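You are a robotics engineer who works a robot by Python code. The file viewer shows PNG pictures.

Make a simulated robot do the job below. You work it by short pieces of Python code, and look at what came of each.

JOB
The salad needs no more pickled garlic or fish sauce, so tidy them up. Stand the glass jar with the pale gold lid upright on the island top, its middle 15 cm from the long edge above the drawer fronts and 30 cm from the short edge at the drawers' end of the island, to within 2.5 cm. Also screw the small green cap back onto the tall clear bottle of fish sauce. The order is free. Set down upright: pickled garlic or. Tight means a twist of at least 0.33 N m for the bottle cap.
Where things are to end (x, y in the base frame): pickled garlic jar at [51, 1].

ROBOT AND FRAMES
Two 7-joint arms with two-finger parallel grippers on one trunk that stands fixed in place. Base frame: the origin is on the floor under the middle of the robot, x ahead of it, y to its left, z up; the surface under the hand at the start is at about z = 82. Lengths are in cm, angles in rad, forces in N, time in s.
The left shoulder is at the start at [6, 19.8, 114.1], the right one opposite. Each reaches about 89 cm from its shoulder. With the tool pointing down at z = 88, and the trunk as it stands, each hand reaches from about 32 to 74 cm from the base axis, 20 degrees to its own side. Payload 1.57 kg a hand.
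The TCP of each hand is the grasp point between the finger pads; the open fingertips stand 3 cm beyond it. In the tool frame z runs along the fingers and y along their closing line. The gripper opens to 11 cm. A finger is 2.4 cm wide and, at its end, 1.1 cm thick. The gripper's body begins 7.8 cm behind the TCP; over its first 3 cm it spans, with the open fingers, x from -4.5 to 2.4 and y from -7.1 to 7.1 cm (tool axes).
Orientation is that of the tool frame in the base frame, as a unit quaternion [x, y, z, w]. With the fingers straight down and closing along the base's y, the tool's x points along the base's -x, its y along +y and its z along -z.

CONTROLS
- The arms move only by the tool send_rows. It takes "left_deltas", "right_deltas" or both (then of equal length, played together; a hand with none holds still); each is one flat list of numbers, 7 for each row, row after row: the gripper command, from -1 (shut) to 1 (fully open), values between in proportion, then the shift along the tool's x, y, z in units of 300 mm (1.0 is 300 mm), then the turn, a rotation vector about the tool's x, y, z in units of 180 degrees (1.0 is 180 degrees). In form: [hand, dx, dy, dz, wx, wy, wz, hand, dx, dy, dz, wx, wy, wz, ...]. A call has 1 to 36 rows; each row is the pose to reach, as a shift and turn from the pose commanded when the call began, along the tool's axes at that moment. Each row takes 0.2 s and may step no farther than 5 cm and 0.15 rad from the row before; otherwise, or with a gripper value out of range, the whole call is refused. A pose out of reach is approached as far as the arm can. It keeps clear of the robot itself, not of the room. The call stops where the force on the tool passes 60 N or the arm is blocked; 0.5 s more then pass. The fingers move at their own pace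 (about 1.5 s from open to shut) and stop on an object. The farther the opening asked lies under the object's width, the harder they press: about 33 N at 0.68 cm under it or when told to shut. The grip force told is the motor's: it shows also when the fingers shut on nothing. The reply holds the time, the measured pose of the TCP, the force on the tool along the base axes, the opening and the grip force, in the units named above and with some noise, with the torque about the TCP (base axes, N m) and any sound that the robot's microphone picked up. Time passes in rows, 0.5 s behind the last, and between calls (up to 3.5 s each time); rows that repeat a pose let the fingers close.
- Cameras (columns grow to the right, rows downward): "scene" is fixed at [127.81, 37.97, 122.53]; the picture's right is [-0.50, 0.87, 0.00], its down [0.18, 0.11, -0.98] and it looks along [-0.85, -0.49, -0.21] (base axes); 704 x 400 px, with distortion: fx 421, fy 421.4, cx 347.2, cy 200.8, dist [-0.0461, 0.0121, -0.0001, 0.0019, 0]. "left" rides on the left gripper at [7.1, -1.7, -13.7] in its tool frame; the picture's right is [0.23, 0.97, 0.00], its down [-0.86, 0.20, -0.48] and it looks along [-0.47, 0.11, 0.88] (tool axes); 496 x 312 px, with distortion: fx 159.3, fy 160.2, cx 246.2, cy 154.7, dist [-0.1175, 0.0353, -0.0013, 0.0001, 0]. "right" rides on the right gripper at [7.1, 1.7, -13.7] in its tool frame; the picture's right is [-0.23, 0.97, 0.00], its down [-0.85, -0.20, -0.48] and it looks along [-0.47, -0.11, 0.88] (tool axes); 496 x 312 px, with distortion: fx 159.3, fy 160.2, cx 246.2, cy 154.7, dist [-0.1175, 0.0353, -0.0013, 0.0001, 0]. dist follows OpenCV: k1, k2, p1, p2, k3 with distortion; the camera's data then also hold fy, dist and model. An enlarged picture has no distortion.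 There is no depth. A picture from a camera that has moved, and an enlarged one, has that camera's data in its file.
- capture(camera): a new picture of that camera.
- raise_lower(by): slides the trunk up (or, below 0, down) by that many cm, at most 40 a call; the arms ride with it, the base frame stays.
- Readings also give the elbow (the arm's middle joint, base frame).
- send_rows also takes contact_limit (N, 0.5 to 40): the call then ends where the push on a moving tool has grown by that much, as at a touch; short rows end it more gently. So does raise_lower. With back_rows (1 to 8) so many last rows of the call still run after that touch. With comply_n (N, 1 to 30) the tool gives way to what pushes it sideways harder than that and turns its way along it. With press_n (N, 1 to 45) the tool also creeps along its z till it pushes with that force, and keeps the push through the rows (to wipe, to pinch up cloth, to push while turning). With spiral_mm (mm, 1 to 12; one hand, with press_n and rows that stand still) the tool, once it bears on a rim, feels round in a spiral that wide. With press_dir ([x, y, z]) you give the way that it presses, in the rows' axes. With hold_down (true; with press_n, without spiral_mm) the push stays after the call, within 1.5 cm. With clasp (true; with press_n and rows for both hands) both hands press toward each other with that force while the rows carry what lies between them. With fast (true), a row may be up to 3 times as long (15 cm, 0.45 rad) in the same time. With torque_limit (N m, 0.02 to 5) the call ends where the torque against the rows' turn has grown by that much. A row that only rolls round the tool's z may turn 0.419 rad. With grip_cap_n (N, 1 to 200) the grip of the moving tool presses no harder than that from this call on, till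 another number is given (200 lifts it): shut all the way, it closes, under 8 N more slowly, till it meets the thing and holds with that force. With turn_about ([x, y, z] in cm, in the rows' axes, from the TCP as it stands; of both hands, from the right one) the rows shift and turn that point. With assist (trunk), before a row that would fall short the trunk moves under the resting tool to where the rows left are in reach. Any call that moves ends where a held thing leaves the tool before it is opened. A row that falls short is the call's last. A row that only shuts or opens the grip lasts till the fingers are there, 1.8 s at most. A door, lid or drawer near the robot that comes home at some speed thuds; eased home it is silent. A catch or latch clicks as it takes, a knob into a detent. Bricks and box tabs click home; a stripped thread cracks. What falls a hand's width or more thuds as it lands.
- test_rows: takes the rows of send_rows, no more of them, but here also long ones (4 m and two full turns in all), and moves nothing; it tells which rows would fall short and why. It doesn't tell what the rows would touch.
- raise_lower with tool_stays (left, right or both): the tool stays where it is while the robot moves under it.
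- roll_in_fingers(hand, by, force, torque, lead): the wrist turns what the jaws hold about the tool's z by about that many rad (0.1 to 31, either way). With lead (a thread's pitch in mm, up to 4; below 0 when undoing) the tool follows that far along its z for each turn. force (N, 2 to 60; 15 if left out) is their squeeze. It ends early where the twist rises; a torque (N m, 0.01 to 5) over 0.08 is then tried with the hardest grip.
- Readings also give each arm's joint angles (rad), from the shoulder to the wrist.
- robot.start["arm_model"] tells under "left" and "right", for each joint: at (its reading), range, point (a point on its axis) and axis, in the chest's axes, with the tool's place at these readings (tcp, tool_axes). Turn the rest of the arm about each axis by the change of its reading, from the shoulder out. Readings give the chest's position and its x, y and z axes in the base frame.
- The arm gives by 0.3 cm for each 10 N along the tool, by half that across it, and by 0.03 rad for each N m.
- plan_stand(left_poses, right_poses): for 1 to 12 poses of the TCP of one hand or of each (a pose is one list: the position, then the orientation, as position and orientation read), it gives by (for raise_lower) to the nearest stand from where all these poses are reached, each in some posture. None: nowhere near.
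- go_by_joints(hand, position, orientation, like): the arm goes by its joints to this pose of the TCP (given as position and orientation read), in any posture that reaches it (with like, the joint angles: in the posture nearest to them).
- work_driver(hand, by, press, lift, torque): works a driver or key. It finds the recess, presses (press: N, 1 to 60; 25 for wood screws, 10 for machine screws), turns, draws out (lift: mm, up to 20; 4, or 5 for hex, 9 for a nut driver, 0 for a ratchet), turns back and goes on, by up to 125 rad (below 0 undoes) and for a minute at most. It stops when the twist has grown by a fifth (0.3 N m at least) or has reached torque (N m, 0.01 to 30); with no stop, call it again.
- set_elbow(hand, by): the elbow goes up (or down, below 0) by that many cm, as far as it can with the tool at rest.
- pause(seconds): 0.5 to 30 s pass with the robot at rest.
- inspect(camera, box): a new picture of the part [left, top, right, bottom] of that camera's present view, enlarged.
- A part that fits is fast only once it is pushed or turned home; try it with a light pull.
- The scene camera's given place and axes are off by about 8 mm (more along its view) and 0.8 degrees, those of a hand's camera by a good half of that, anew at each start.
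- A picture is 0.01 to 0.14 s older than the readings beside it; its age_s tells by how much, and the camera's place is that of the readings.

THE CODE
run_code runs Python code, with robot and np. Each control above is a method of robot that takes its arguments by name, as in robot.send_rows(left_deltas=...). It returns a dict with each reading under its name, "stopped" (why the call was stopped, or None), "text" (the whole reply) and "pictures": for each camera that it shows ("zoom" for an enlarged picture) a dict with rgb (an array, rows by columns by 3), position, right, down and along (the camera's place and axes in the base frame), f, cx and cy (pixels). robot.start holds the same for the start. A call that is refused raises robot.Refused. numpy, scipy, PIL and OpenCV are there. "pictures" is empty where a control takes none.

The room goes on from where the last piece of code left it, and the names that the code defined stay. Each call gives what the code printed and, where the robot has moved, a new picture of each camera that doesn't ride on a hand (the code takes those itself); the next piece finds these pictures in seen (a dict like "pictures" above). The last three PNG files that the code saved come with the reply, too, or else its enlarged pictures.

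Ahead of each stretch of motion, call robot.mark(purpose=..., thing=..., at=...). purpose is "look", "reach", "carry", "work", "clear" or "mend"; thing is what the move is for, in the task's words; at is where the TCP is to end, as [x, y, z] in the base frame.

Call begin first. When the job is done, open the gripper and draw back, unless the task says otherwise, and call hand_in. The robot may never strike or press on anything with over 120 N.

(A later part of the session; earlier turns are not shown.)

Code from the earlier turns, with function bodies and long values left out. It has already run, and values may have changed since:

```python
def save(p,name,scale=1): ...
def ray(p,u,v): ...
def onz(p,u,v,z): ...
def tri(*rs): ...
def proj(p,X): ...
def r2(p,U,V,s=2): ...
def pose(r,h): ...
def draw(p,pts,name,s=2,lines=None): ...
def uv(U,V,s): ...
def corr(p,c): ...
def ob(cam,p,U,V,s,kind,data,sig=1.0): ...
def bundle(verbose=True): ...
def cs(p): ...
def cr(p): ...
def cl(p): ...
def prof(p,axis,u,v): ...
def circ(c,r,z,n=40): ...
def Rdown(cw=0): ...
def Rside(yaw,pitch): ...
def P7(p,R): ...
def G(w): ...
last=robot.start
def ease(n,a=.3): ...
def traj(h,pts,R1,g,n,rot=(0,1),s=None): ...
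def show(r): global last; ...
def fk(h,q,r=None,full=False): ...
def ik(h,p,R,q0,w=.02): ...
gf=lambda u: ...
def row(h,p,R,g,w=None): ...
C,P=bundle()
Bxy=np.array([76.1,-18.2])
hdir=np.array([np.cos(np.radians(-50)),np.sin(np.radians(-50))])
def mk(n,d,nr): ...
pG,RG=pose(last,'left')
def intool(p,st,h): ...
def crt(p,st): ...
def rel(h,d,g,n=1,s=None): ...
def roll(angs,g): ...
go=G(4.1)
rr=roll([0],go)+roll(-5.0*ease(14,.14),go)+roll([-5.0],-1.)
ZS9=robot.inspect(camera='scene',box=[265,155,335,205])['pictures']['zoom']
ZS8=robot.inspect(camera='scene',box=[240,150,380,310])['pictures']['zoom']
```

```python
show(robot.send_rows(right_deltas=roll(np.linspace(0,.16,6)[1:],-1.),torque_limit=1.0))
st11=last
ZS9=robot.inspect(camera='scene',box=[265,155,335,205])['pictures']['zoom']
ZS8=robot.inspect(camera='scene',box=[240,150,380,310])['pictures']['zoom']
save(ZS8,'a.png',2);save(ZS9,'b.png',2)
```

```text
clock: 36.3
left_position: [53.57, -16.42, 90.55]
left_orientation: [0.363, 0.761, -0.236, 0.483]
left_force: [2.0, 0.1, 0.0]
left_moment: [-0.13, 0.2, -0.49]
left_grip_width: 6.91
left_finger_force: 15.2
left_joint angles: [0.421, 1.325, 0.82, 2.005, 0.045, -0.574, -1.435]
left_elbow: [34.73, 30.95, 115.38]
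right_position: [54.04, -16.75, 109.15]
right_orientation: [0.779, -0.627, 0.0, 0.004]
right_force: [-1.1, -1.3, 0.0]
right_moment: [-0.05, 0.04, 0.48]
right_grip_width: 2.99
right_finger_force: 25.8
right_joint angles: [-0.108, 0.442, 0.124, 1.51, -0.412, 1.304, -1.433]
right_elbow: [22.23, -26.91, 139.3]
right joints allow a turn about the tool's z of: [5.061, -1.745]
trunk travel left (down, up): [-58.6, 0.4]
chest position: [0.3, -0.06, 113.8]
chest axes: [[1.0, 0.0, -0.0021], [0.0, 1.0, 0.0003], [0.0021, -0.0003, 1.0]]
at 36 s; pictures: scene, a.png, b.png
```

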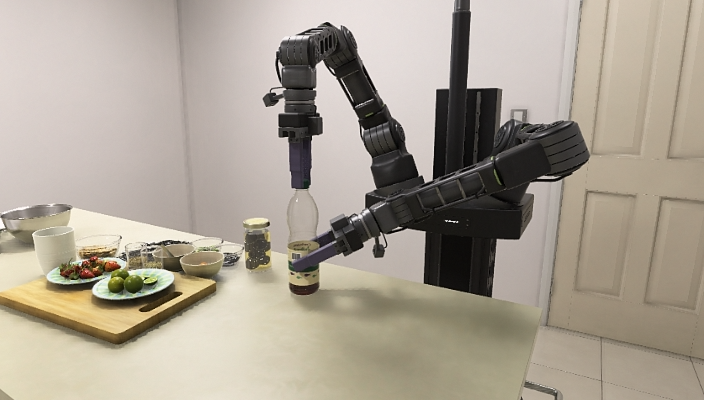

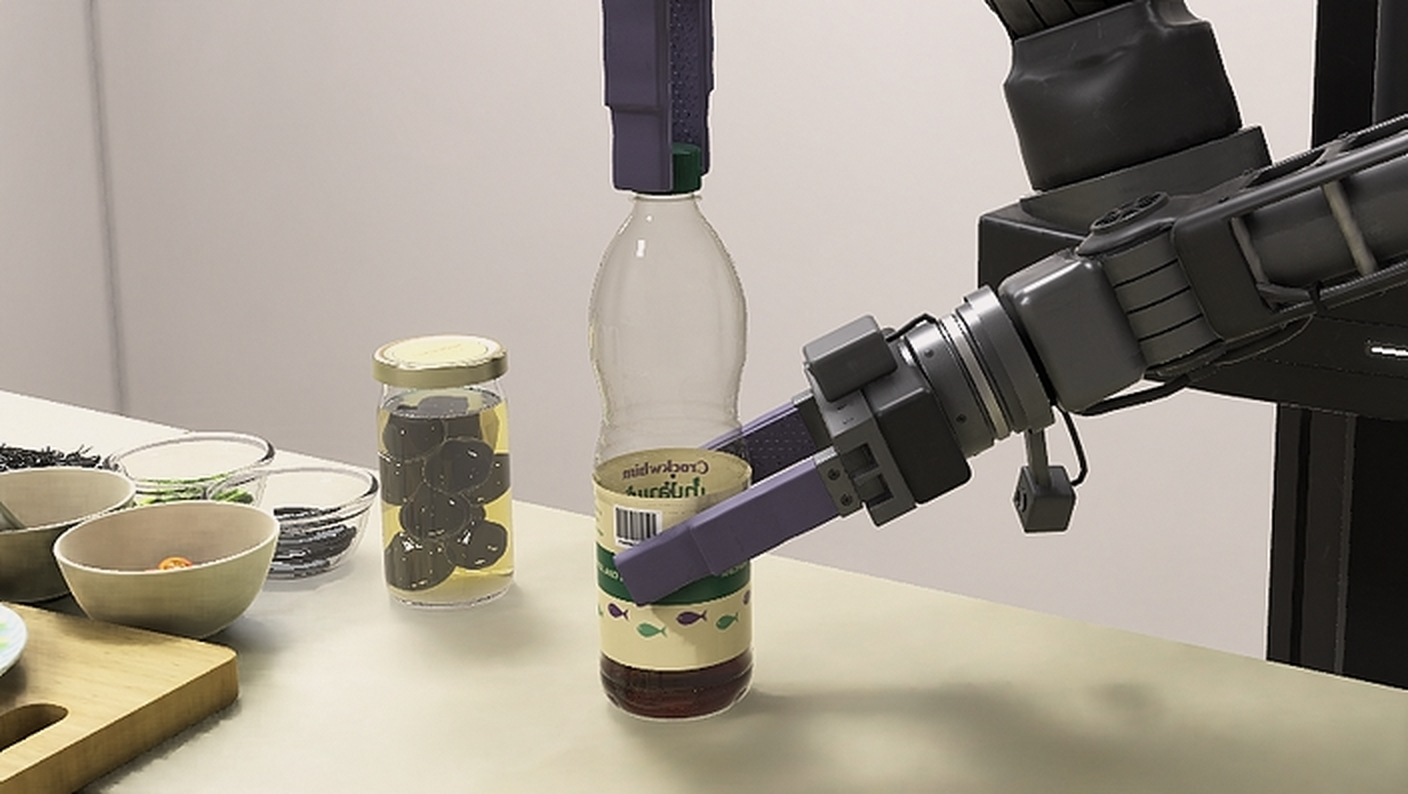

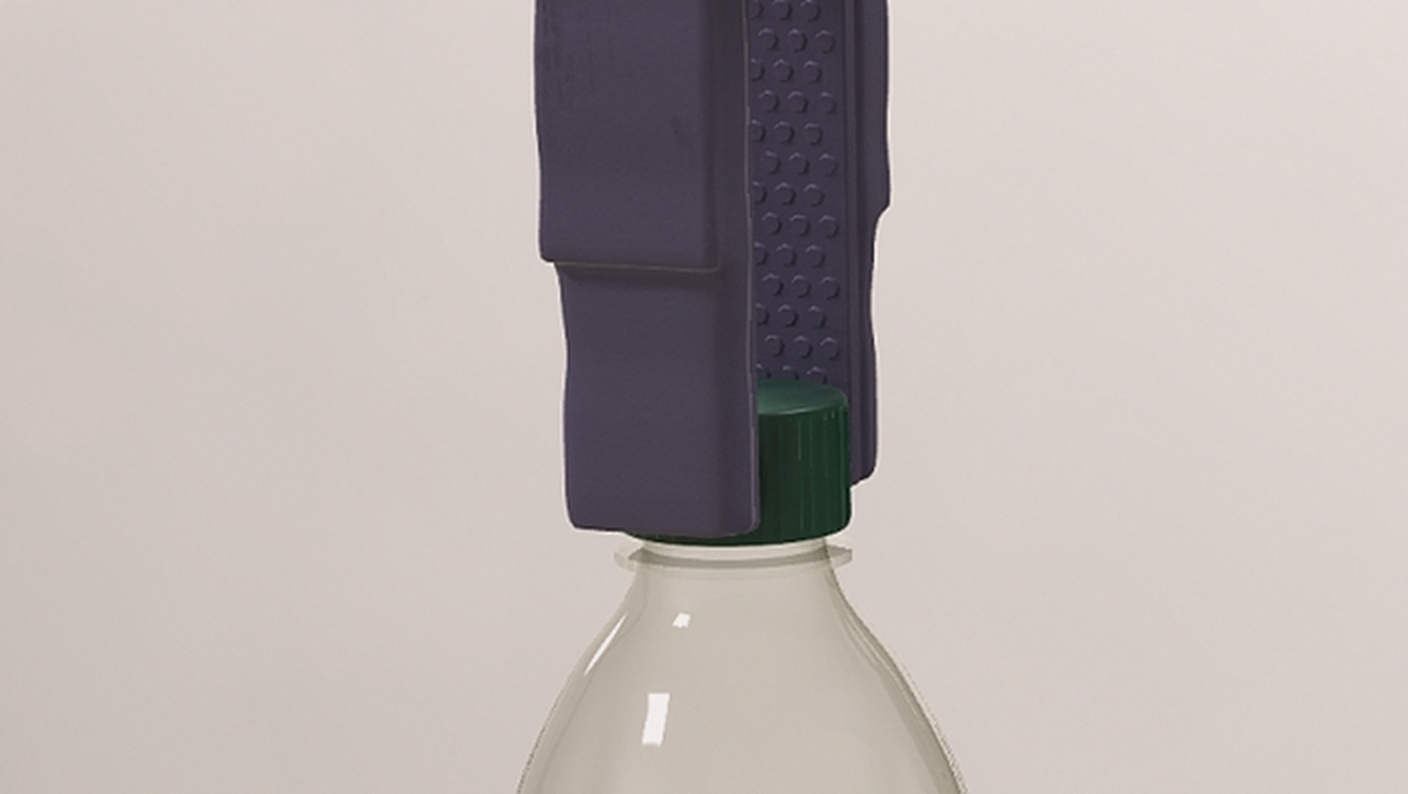

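```python
robot.mark(purpose='clear',thing='small green cap',at=[54,-16.8,109.1])
show(robot.send_rows(right_deltas=roll([0],G(5.5))))
assert last['right_grip_width']>5
Jxy=P['lid'][:2]
pl,_=pose(last,'left');pr,_=pose(last,'right')
pE=np.r_[pG[:2],pl[2]-0.02]
n=19
rl=traj('left',[pl+[0,0,2.0],(pl+pE)/2+[0,0,1.2],pE+[0,0,2.0],pE],None,-1.0,n,s=np.r_[np.zeros(5),ease(n-5)]);b=traj.path
rr=traj('right',[pr+[0,0,6],[52,-24,114],np.r_[Jxy,113],np.r_[Jxy,106],np.r_[Jxy,100]],None,lambda u:G(5.5+4*min(1,u*3)),n);a=traj.path
print(np.c_[a,b]);t=robot.test_rows(left_deltas=rl,right_deltas=rr)['text'];print(t)
assert t.startswith('every')
robot.mark(purpose='carry',thing='bottle of fish sauce',at=[float(v) for v in pE])
show(robot.send_rows(left_deltas=rl,right_deltas=rr))
st12=last
R7=robot.capture(camera='right')['pictures']['right']
ZS7=robot.inspect(camera='scene',box=[170,185,330,345])['pictures']['zoom']
pts=circ(Bxy,3.48,84.55)+circ(Bxy,3.48,92.65)+circ(Jxy,3.25,94.85)
draw(crt(R7,last),pts,'a.png',3);draw(cs(ZS7),pts,'b.png',2)
```

```text
clock: 37.3
left_position: [53.59, -16.4, 90.54]
left_orientation: [0.359, 0.763, -0.23, 0.486]
left_force: [1.1, 0.1, -0.2]
left_mean force: [0.61, 0.55, -0.59]
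left_moment: [0.0, -0.03, 0.06]
left_grip_width: 6.91
left_finger_force: 15.2
left_joint angles: [0.415, 1.328, 0.819, 2.012, 0.045, -0.604, -1.435]
left_elbow: [34.71, 30.89, 115.36]
right_position: [54.21, -16.8, 109.02]
right_orientation: [0.776, -0.631, -0.001, 0.001]
right_force: [0.4, -0.2, -0.5]
right_mean force: [-0.72, -0.42, -0.59]
right_moment: [0.03, 0.04, -0.04]
right_grip_width: 5.49
right_finger_force: 0.1
right_joint angles: [-0.108, 0.44, 0.122, 1.51, -0.41, 1.3, -1.422]
right_elbow: [22.23, -26.91, 139.3]
right joints allow a turn about the tool's z of: [5.061, -1.745]
trunk travel left (down, up): [-58.6, 0.4]
chest position: [0.3, -0.05, 113.8]
chest axes: [[1.0, 0.0, -0.0021], [0.0, 1.0, 0.0002], [0.0021, -0.0002, 1.0]]
[[ 54.207 -16.81  109.364  53.59  -16.4    90.54 ]
 [ 54.179 -16.902 110.061  53.59  -16.4    90.54 ]
 [ 54.069 -17.265 111.051  53.59  -16.4    90.54 ]
 [ 53.791 -18.186 112.087  53.59  -16.4    90.54 ]
 [ 53.328 -19.736 112.819  53.59  -16.4    90.54 ]
 [ 52.755 -21.667 113.126  53.776 -16.412  90.924]
 [ 52.176 -23.633 113.077  54.64  -16.469  91.337]
 [ 51.607 -25.578 112.76   56.102 -16.565  91.62 ]
 [ 51.055 -27.473 112.199  58.104 -16.696  91.809]
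 [ 50.531 -29.28  111.385  60.308 -16.841  91.915]
 [ 50.051 -30.944 110.289  62.514 -16.985  91.966]
 [ 49.64  -32.377 108.883  64.721 -17.13   91.98 ]
 [ 49.325 -33.475 107.184  66.928 -17.275  91.962]
 [ 49.124 -34.18  105.282  69.134 -17.42   91.907]
 [ 49.031 -34.505 103.532  71.338 -17.564  91.797]
 [ 48.999 -34.619 102.112  73.339 -17.695  91.604]
 [ 48.991 -34.648 101.048  74.801 -17.791  91.319]
 [ 48.99  -34.652 100.344  75.664 -17.848  90.904]
 [ 48.99  -34.652 100.     75.85  -17.86   90.52 ]]
every row is in reach
clock: 41.5
left_position: [75.72, -17.82, 90.54]
left_orientation: [0.359, 0.763, -0.23, 0.485]
left_force: [0.5, 0.1, -1.1]
left_moment: [0.0, 0.03, 0.03]
left_grip_width: 6.91
left_finger_force: 15.8
left_joint angles: [0.045, 1.511, 0.663, 0.934, 0.148, 0.098, -1.374]
left_elbow: [36.86, 18.75, 113.19]
right_position: [48.56, -34.9, 100.0]
right_orientation: [0.775, -0.632, 0.002, 0.001]
right_force: [-0.6, 0.4, -0.7]
right_moment: [0.05, 0.01, 0.05]
right_grip_width: 9.45
right_finger_force: 0.1
right_joint angles: [0.211, 0.298, -0.028, 1.784, -0.4, 1.005, -1.805]
right_elbow: [18.42, -32.15, 139.73]
left joints allow a turn about the tool's z of: [2.618, -5.236]
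right joints allow a turn about the tool's z of: [5.76, -1.222]
trunk travel left (down, up): [-58.6, 0.4]
chest position: [0.21, -0.1, 113.87]
chest axes: [[1.0, 0.0, -0.0024], [0.0, 1.0, 0.001], [0.0024, -0.001, 1.0]]
at 42 s; pictures: scene, a.png, b.png
```

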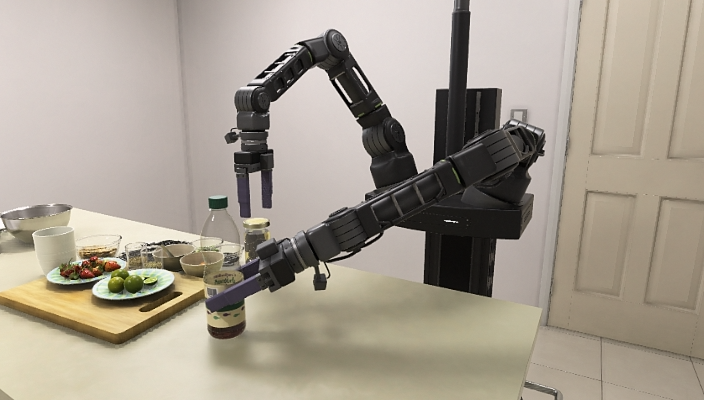

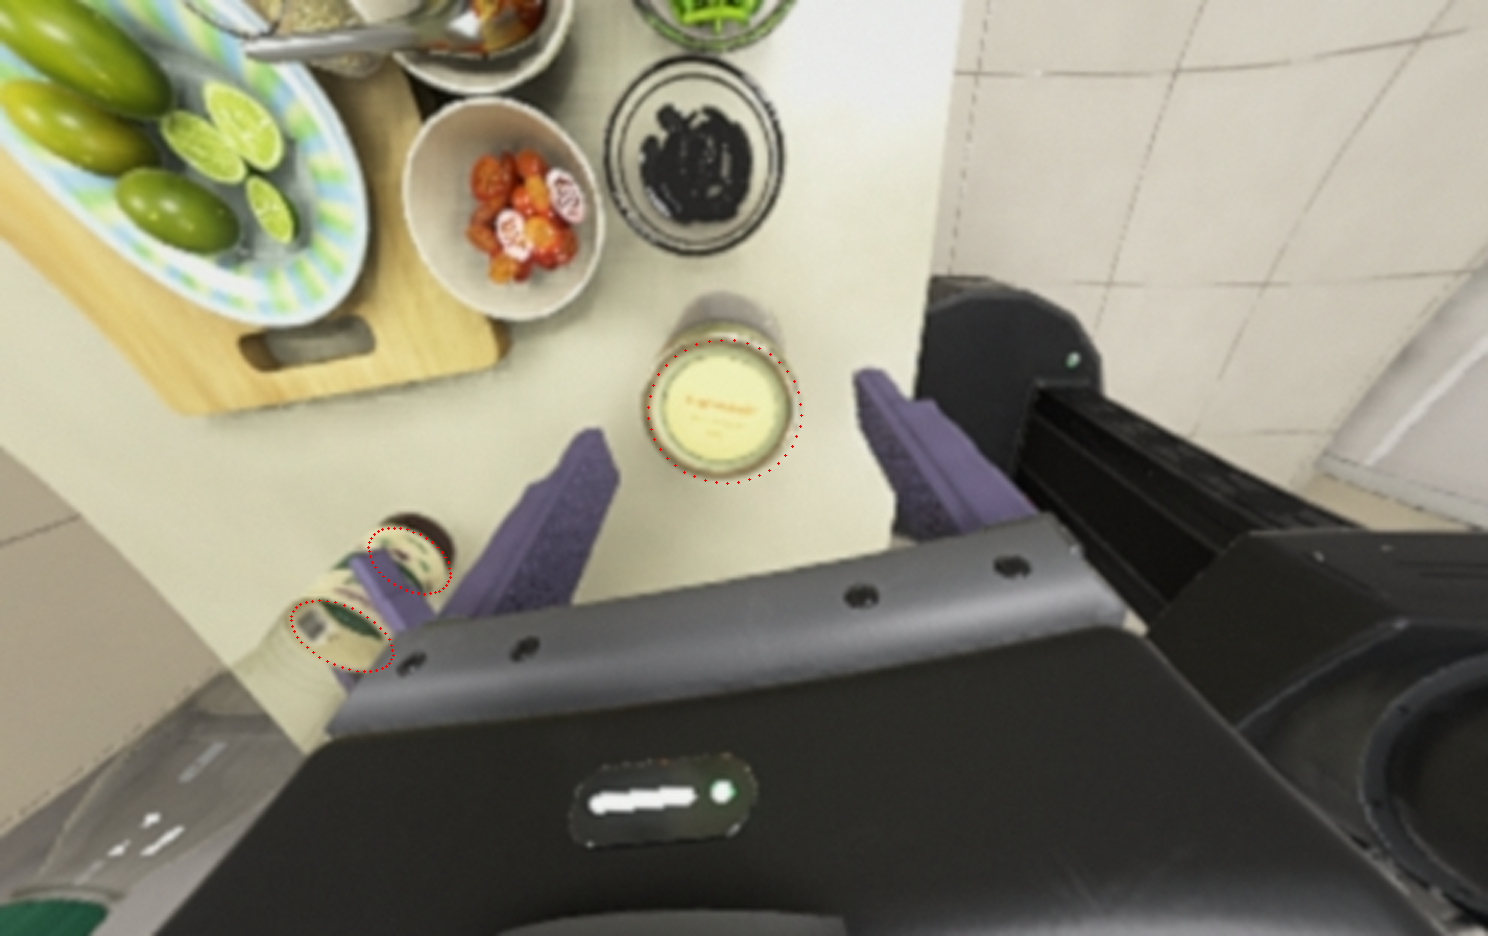

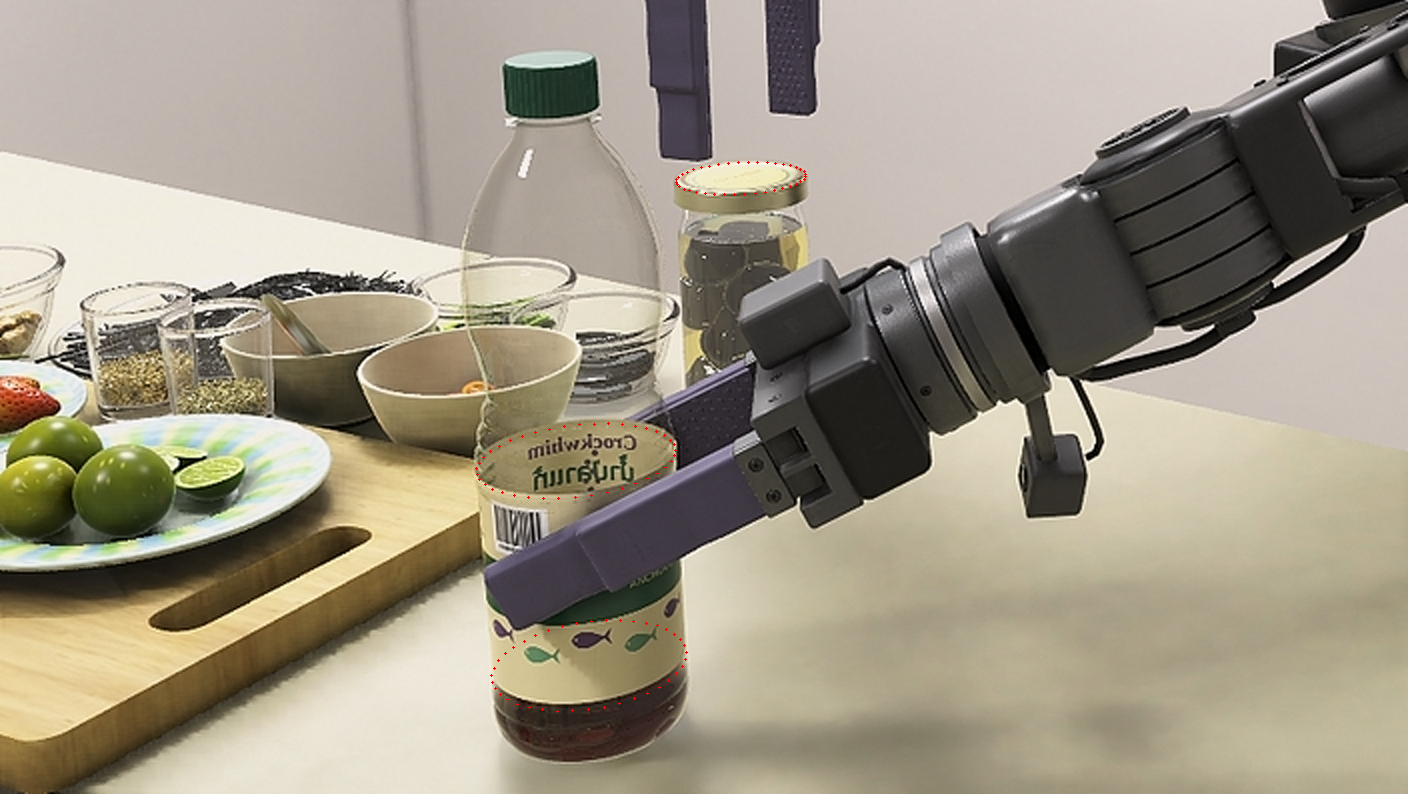

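```python
Jn=onz(crt(R7,last),*uv(719.5,407,3),94.85);print(Jn)
pJ=np.r_[Jn[:2],92.0]
n=6
rr=traj('right',[np.r_[Jn[:2],98],pJ],None,G(9.5),n)
rl=rel('left',[0,0,-.04],1.0,s=np.ones(n))
robot.mark(purpose='reach',thing='pickled garlic jar',at=[float(v) for v in pJ])
show(robot.send_rows(left_deltas=rl,right_deltas=rr))
assert last['left_grip_width']>10 and not last['stopped']
pl,_=pose(last,'left')
n=16
pK=np.array([52,25,104.])
rl=traj('left',[pl+np.r_[-14*hdir,3],pl+np.r_[-32*hdir,9],pK],Rside(-15,40),1.0,n,rot=(.3,1));print(traj.path)
rr=roll([0]*n,-1.)
print(robot.test_rows(left_deltas=rl,right_deltas=rr)['text'])
ZS7=robot.inspect(camera='scene',box=[170,185,330,345])['pictures']['zoom']
R8=robot.capture(camera='right')['pictures']['right']
save(ZS7,'a.png',2);save(R8,'b.png',2)
```

```text
[ 49.182 -35.073  94.85 ]
clock: 43.7
left_position: [75.95, -17.94, 90.43]
left_orientation: [0.358, 0.764, -0.23, 0.485]
left_force: [-0.8, 0.0, 0.2]
left_moment: [0.02, -0.01, 0.0]
left_grip_width: 10.97
left_finger_force: 0.0
left_joint angles: [0.044, 1.515, 0.661, 0.925, 0.15, 0.103, -1.37]
left_elbow: [36.75, 18.63, 113.1]
right_position: [49.43, -34.95, 92.23]
right_orientation: [0.775, -0.632, 0.002, 0.001]
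right_force: [-0.1, -0.6, 0.3]
right_moment: [0.0, 0.02, 0.0]
right_grip_width: 9.45
right_finger_force: 0.0
right_joint angles: [0.248, 0.452, -0.054, 1.805, -0.435, 0.824, -1.782]
right_elbow: [21.98, -32.96, 137.08]
left joints allow a turn about the tool's z of: [2.618, -5.236]
right joints allow a turn about the tool's z of: [5.76, -1.396]
trunk travel left (down, up): [-58.6, 0.4]
chest position: [0.21, -0.09, 113.87]
chest axes: [[1.0, 0.0, -0.0024], [0.0, 1.0, 0.0009], [0.0024, -0.0009, 1.0]]
[[ 75.45  -17.344  90.599]
 [ 74.387 -16.075  90.972]
 [ 72.772 -14.131  91.572]
 [ 70.63  -11.502  92.429]
 [ 68.099  -8.276  93.524]
 [ 65.618  -4.932  94.686]
 [ 63.257  -1.513  95.879]
 [ 61.038   1.993  97.09 ]
 [ 58.983   5.595  98.307]
 [ 57.115   9.301  99.517]
 [ 55.458  13.111 100.707]
 [ 54.058  16.953 101.844]
 [ 53.09   20.189 102.749]
 [ 52.485  22.63  103.398]
 [ 52.145  24.24  103.81 ]
 [ 52.     25.    104.   ]]
every row is in reach
at 44 s; pictures: scene, a.png, b.png
```

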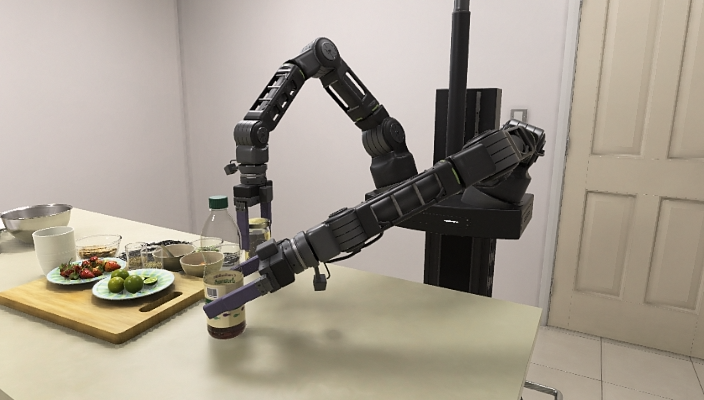

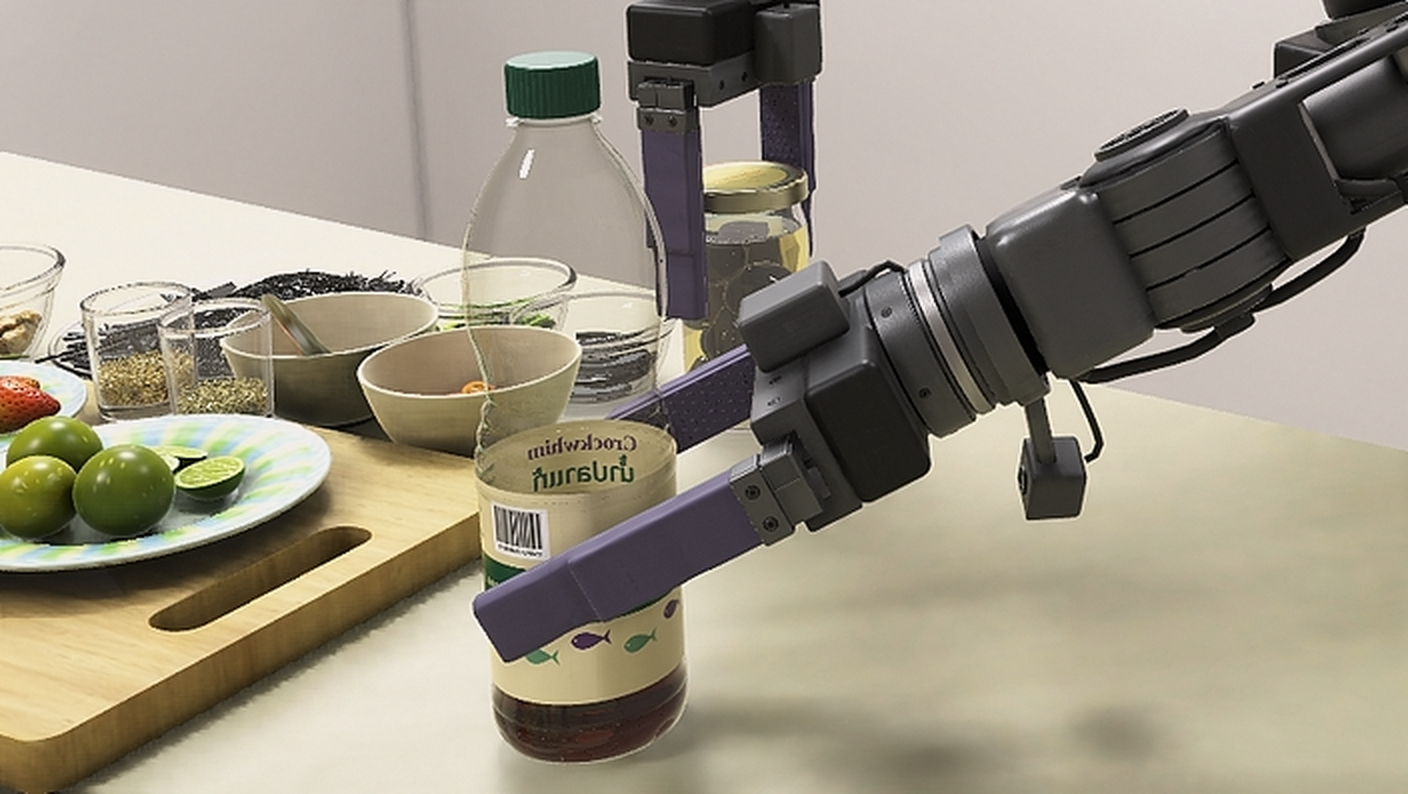

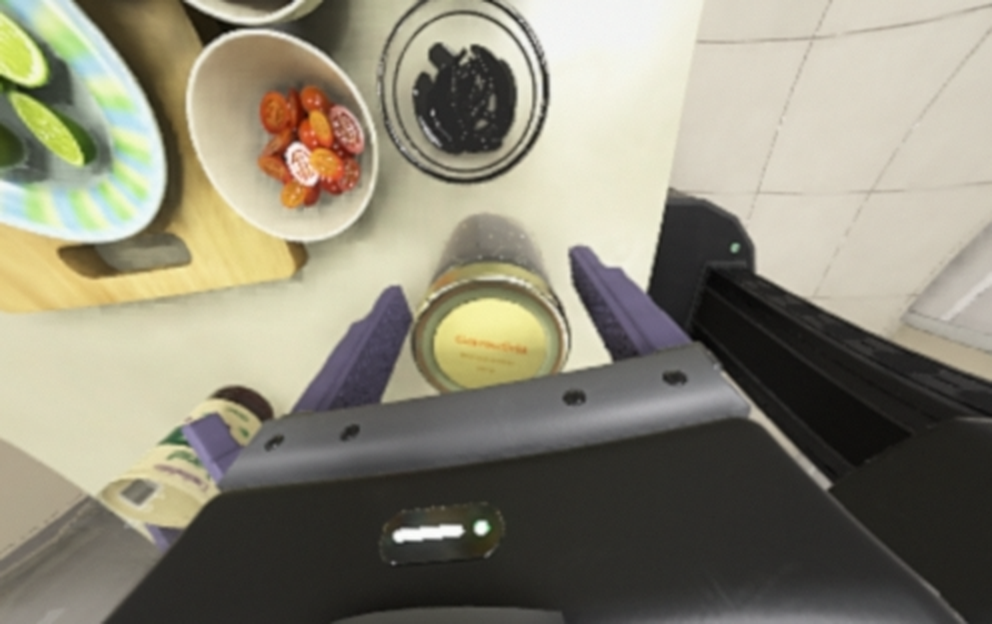

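```python
print(onz(crt(R8,last),*uv(491,341,2),94.85))
robot.mark(purpose='clear',thing='bottle of fish sauce',at=[float(v) for v in pK])
show(robot.send_rows(left_deltas=rl,right_deltas=rr,grip_cap_n=26))
st13=last
pr,_=pose(last,'right')
R9=robot.capture(camera='right')['pictures']['right']
ZS7=robot.inspect(camera='scene',box=[170,185,330,345])['pictures']['zoom']
save(ZS7,'a.png',2);draw(crt(R9,last),circ(pr,3.25,94.85),'b.png',2)
```

```text
[ 49.298 -35.085  94.85 ]
clock: 48.1
left_position: [52.01, 25.27, 103.83]
left_orientation: [0.119, 0.899, -0.057, 0.418]
left_force: [0.2, 0.1, -0.2]
left_moment: [0.02, -0.01, 0.0]
left_grip_width: 10.97
left_finger_force: 0.0
left_joint angles: [1.864, 0.208, 1.656, 2.398, 0.351, -0.063, -1.073]
left_elbow: [8.03, 36.45, 139.86]
right_position: [49.45, -34.92, 92.21]
right_orientation: [0.775, -0.632, 0.002, -0.001]
right_force: [1.2, 0.7, -0.7]
right_moment: [0.09, -0.2, 0.0]
right_grip_width: 6.6
right_finger_force: 24.6
right_joint angles: [0.253, 0.456, -0.052, 1.801, -0.429, 0.82, -1.787]
right_elbow: [22.21, -32.89, 136.95]
left joints allow a turn about the tool's z of: [3.491, -5.585]
right joints allow a turn about the tool's z of: [5.76, -1.396]
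trunk travel left (down, up): [-58.6, 0.4]
chest position: [0.09, -0.03, 113.82]
chest axes: [[1.0, 0.0001, -0.0015], [-0.0001, 1.0, 0.0], [0.0015, 0.0, 1.0]]
at 48 s; pictures: scene, a.png, b.png
```

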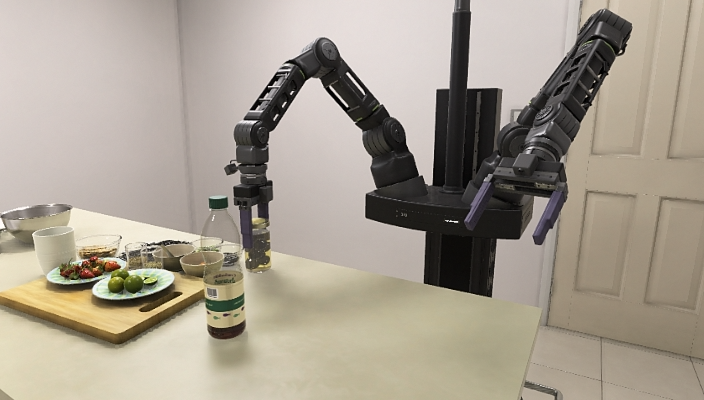

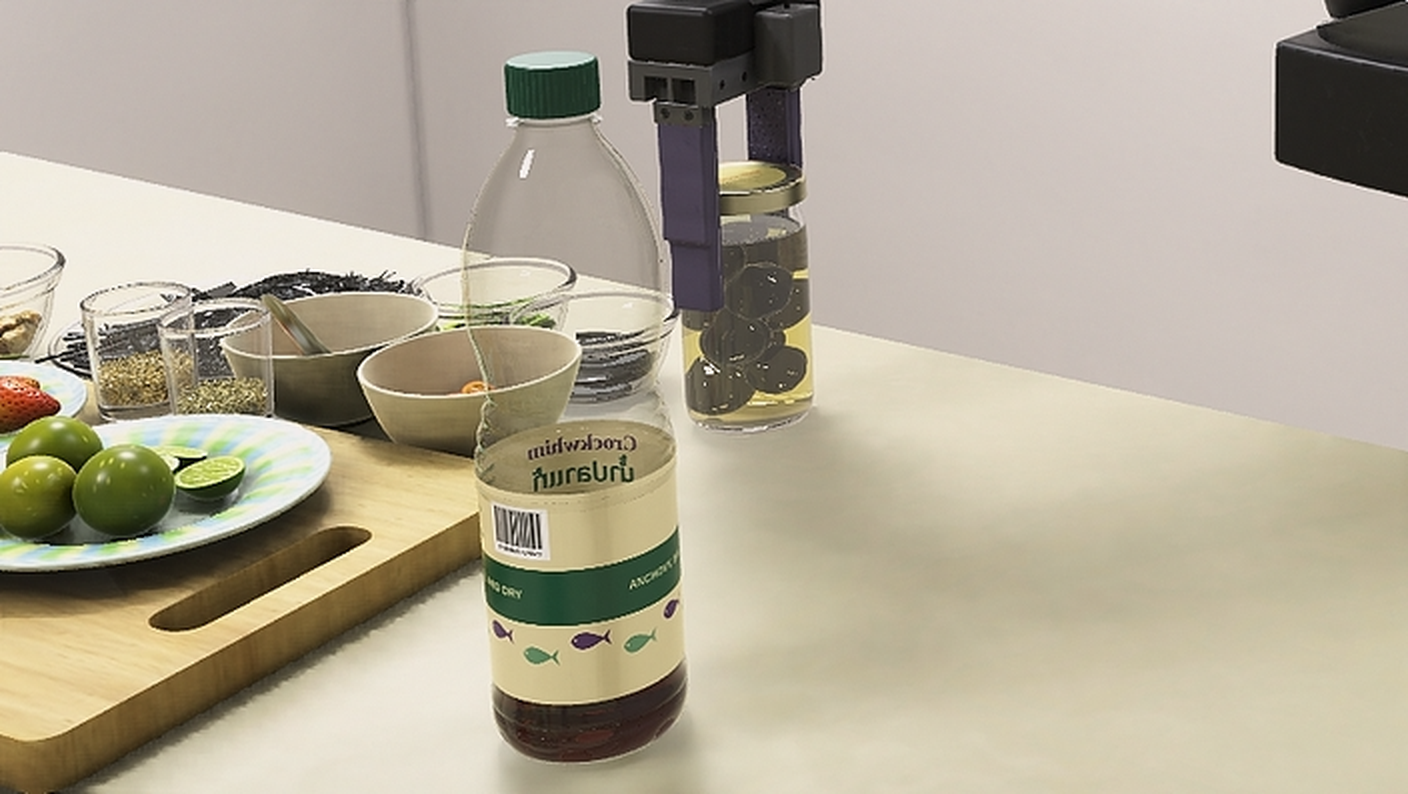

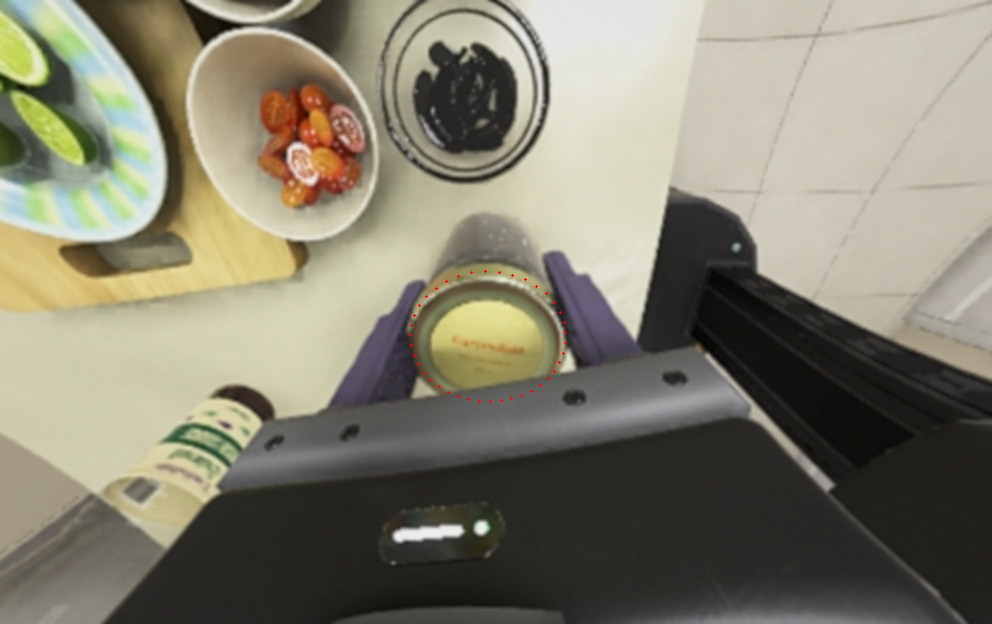

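```python
pT=np.array([51.05,0.9,pr[2]])
rr=traj('right',[pr+[0,0,5],(pr+pT)/2+[0,0,4],pT+[0,0,5],pT+[0,0,.9]],None,-1.,17)
t=robot.test_rows(right_deltas=rr)['text'];print(t);assert t.startswith('every')
robot.mark(purpose='carry',thing='pickled garlic jar',at=[float(v) for v in pT])
show(robot.send_rows(right_deltas=rr))
assert not last['stopped'] and last['right_grip_width']>6.2
q,_=pose(last,'right')
show(robot.send_rows(right_deltas=rel('right',[0,0,pT[2]-.5-q[2]],-1.,s=np.linspace(0,1,6)[1:]),contact_limit=4))
st14=last
ZS10=robot.inspect(camera='scene',box=[290,200,450,340])['pictures']['zoom']
draw(cs(ZS10),circ([51,1],3.25,82.1)+circ([51,1],3.25,94.85),'a.png',2)
```

```text
every row is in reach
clock: 52.5
left_position: [51.88, 25.29, 103.78]
left_orientation: [0.119, 0.899, -0.056, 0.418]
left_force: [-0.2, 0.6, -0.3]
left_moment: [-0.02, -0.04, -0.01]
left_grip_width: 10.97
left_finger_force: 0.1
left_joint angles: [1.866, 0.209, 1.658, 2.398, 0.351, -0.063, -1.073]
left_elbow: [8.03, 36.45, 139.86]
right_position: [50.77, 0.99, 92.88]
right_orientation: [0.775, -0.632, 0.001, 0.003]
right_force: [-0.3, -0.1, -5.1]
right_moment: [-0.01, -0.01, 0.0]
right_grip_width: 6.6
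right_finger_force: 24.6
right_joint angles: [-0.361, 0.798, 0.096, 1.628, -0.49, 0.934, -1.0]
right_elbow: [28.8, -17.99, 134.57]
right joints allow a turn about the tool's z of: [5.061, -2.269]
trunk travel left (down, up): [-58.6, 0.4]
chest position: [0.26, 0.15, 113.83]
chest axes: [[1.0, 0.0, -0.0018], [0.0, 1.0, -0.0009], [0.0018, 0.0009, 1.0]]
clock: 54.0
left_position: [51.87, 25.29, 103.79]
left_orientation: [0.119, 0.899, -0.056, 0.418]
left_force: [-0.2, 0.4, -0.6]
left_moment: [-0.03, 0.02, 0.02]
left_grip_width: 10.97
left_finger_force: 0.1
left_joint angles: [1.864, 0.208, 1.658, 2.398, 0.351, -0.063, -1.073]
left_elbow: [8.03, 36.45, 139.86]
right_position: [50.83, 0.98, 92.23]
right_orientation: [0.775, -0.632, 0.001, 0.003]
right_force: [-0.2, -0.1, -4.4]
right_moment: [0.02, -0.01, 0.0]
right_grip_width: 6.6
right_finger_force: 24.2
right_joint angles: [-0.36, 0.813, 0.093, 1.627, -0.496, 0.923, -0.998]
right_elbow: [28.85, -17.45, 134.38]
right joints allow a turn about the tool's z of: [5.061, -2.269]
trunk travel left (down, up): [-58.6, 0.4]
chest position: [0.24, 0.15, 113.83]
chest axes: [[1.0, 0.0, -0.0017], [0.0, 1.0, -0.0008], [0.0017, 0.0008, 1.0]]
stopped in row 5 (right hand): the force on the tool changed by as much as was asked; the commanded pose now lies on the row's line, as far along as the tool got
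at 54 s; pictures: scene, a.png
```

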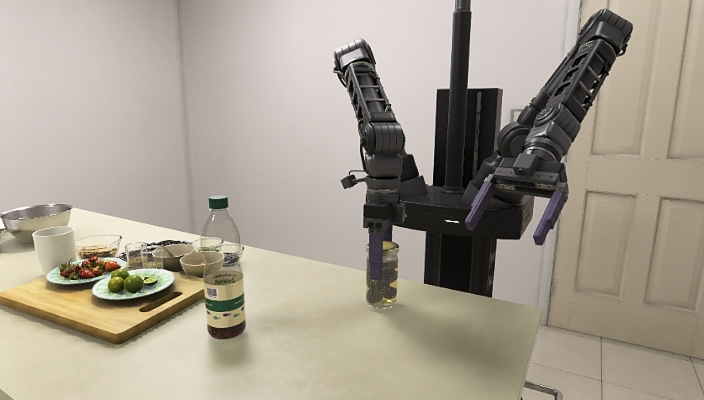

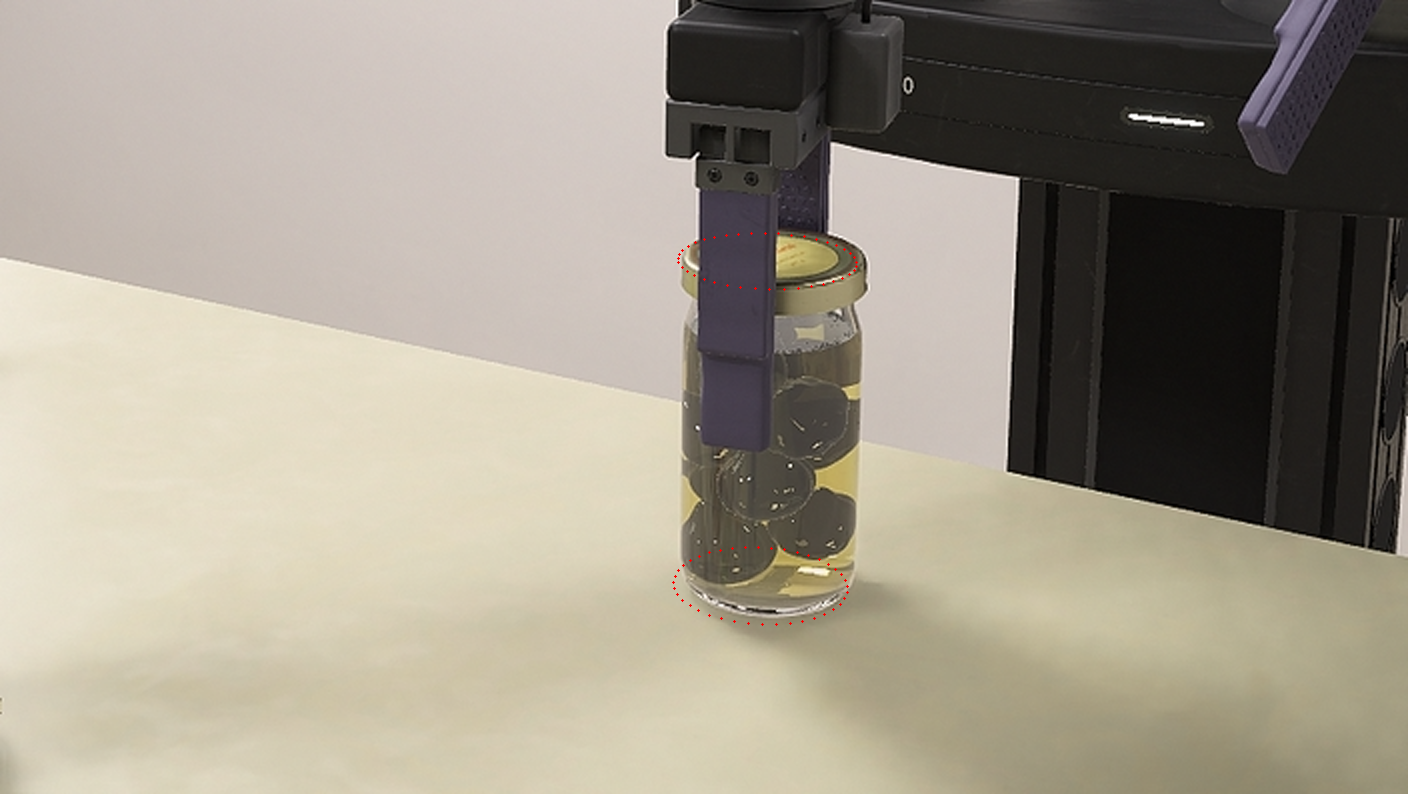

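```python
q,_=pose(last,'right')
pF=np.array([46,-6,108.])
robot.mark(purpose='clear',thing='pickled garlic jar',at=[float(v) for v in pF])
rr=rel('right',[0,0,-.15],-1.,s=[1])+rel('right',[0,0,-.15],G(9.5),s=[1])+traj('right',[q+[0,0,8],q+[0,0,13],pF],None,1.0,9)
show(robot.send_rows(right_deltas=rr))
ZS10=robot.inspect(camera='scene',box=[290,200,450,340])['pictures']['zoom']
ZS7=robot.inspect(camera='scene',box=[170,185,310,350])['pictures']['zoom']
R10=robot.capture(camera='right')['pictures']['right']
L10=robot.capture(camera='left')['pictures']['left']
pts=circ([51,1],3.25,82.1)+circ([51,1],3.25,94.85)
draw(cs(ZS10),pts,'a.png',2);save(ZS7,'b.png',2);draw(cl(L10),pts,'c.png',2)
```

```text
clock: 57.1
left_position: [51.85, 25.27, 103.82]
left_orientation: [0.119, 0.899, -0.056, 0.418]
left_force: [-0.4, 0.1, -1.1]
left_moment: [0.0, -0.04, 0.0]
left_grip_width: 10.97
left_finger_force: 0.0
left_joint angles: [1.861, 0.208, 1.653, 2.396, 0.351, -0.061, -1.073]
left_elbow: [8.03, 36.45, 139.86]
right_position: [45.88, -6.07, 108.06]
right_orientation: [0.775, -0.632, 0.002, 0.002]
right_force: [0.0, 0.2, 0.3]
right_moment: [0.04, 0.0, -0.01]
right_grip_width: 10.98
right_finger_force: 0.1
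right_joint angles: [-0.323, 0.36, 0.155, 1.78, -0.398, 1.201, -1.119]
right_elbow: [19.22, -24.56, 141.2]
right joints allow a turn about the tool's z of: [5.061, -1.92]
trunk travel left (down, up): [-58.6, 0.4]
chest position: [0.23, 0.11, 113.78]
chest axes: [[1.0, 0.0, -0.0012], [0.0, 1.0, -0.0006], [0.0012, 0.0006, 1.0]]
at 57 s; pictures: scene, a.png, b.png, c.png
```

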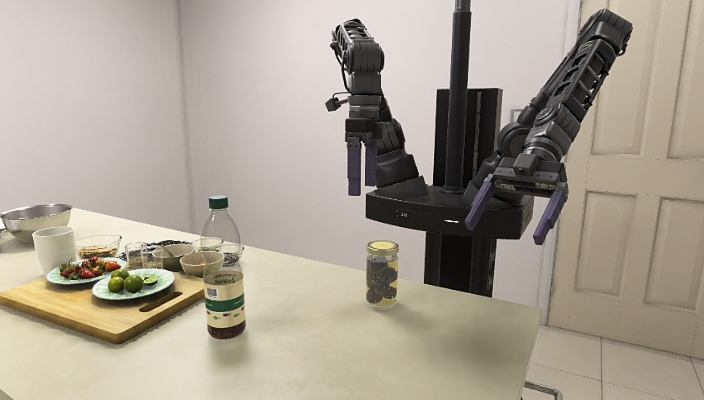

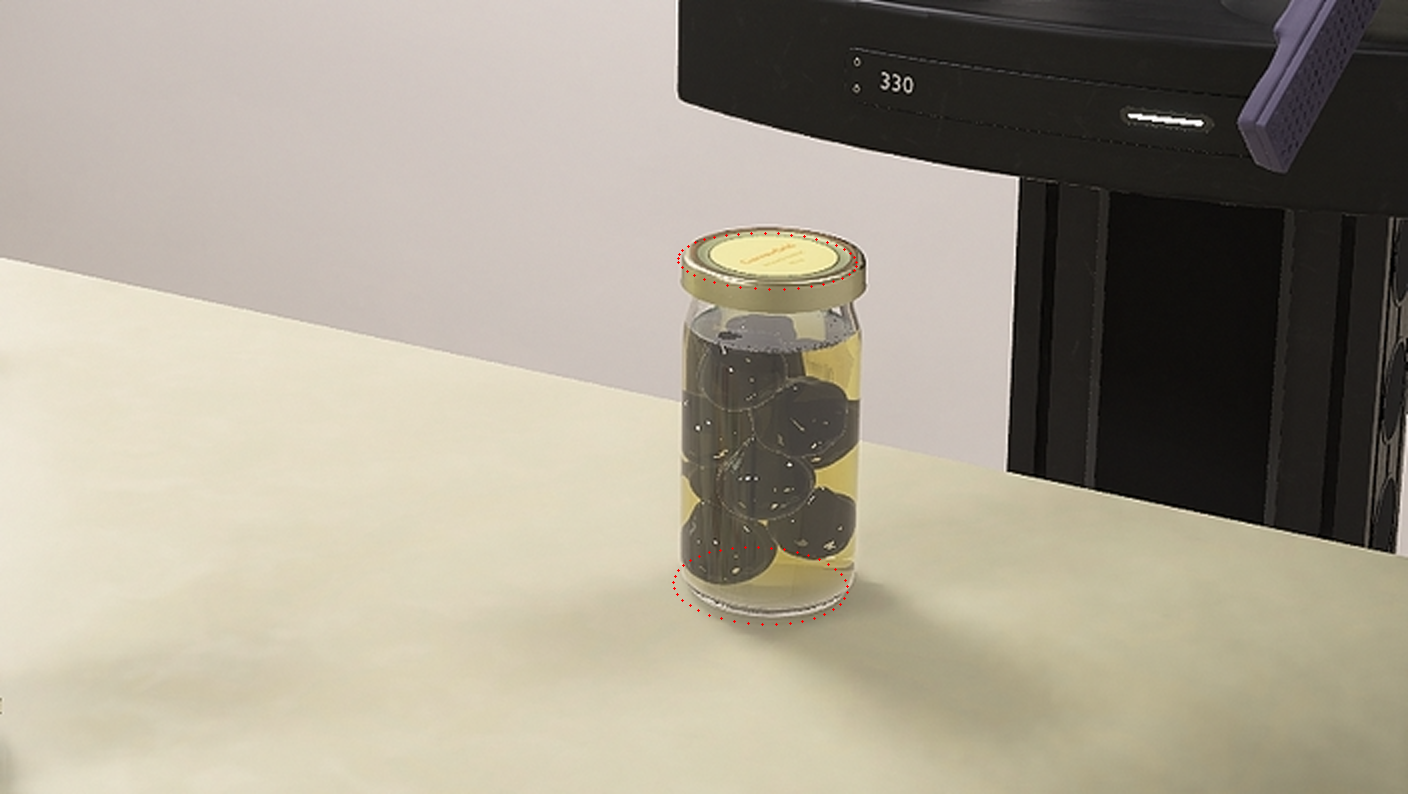

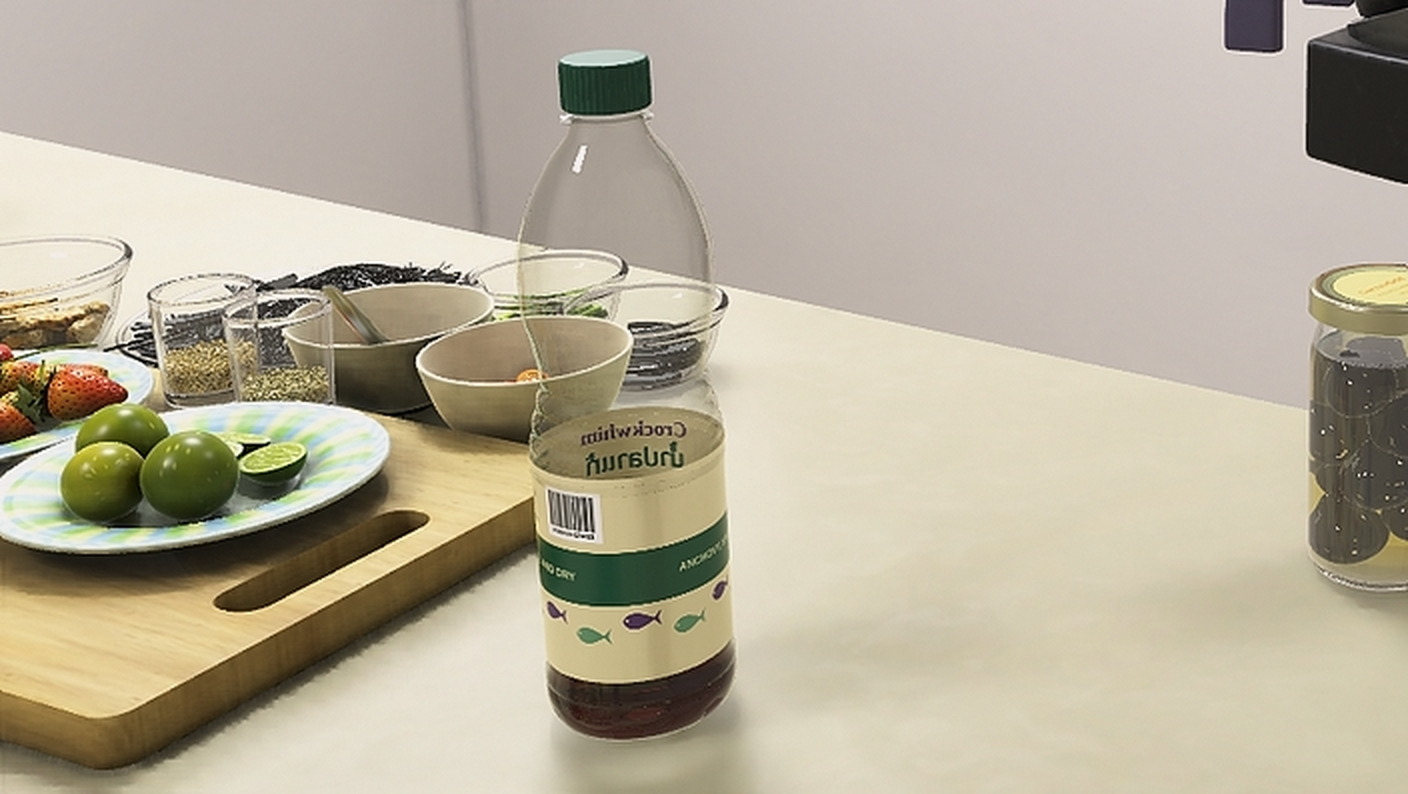

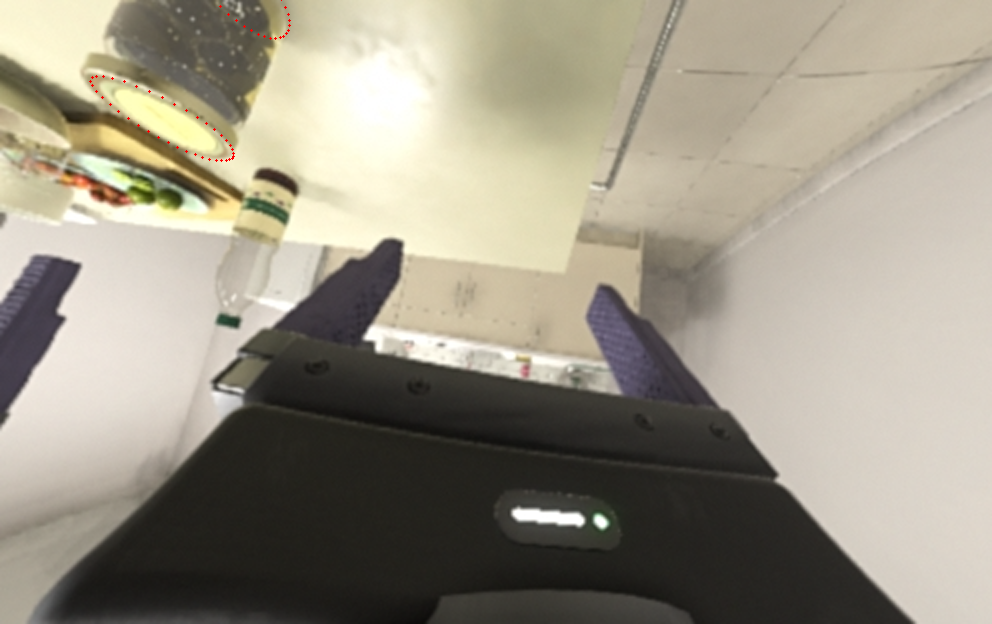

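```python
X,e=tri(r2(cs(ZS10),774,256),r2(cl(L10),157,116));print(X,e,'from long edge',X[0]-P['corner'][0],'from short edge',P['corner'][1]-X[1])
```

```text
[50.089  0.826 94.79 ] [0.09, 0.09] from long edge 13.99164722898906 from short edge 30.49889369747931
at 57 s; pictures: none, as the robot has not moved
```

Request:
hand_in()

```text
Handed in.
```

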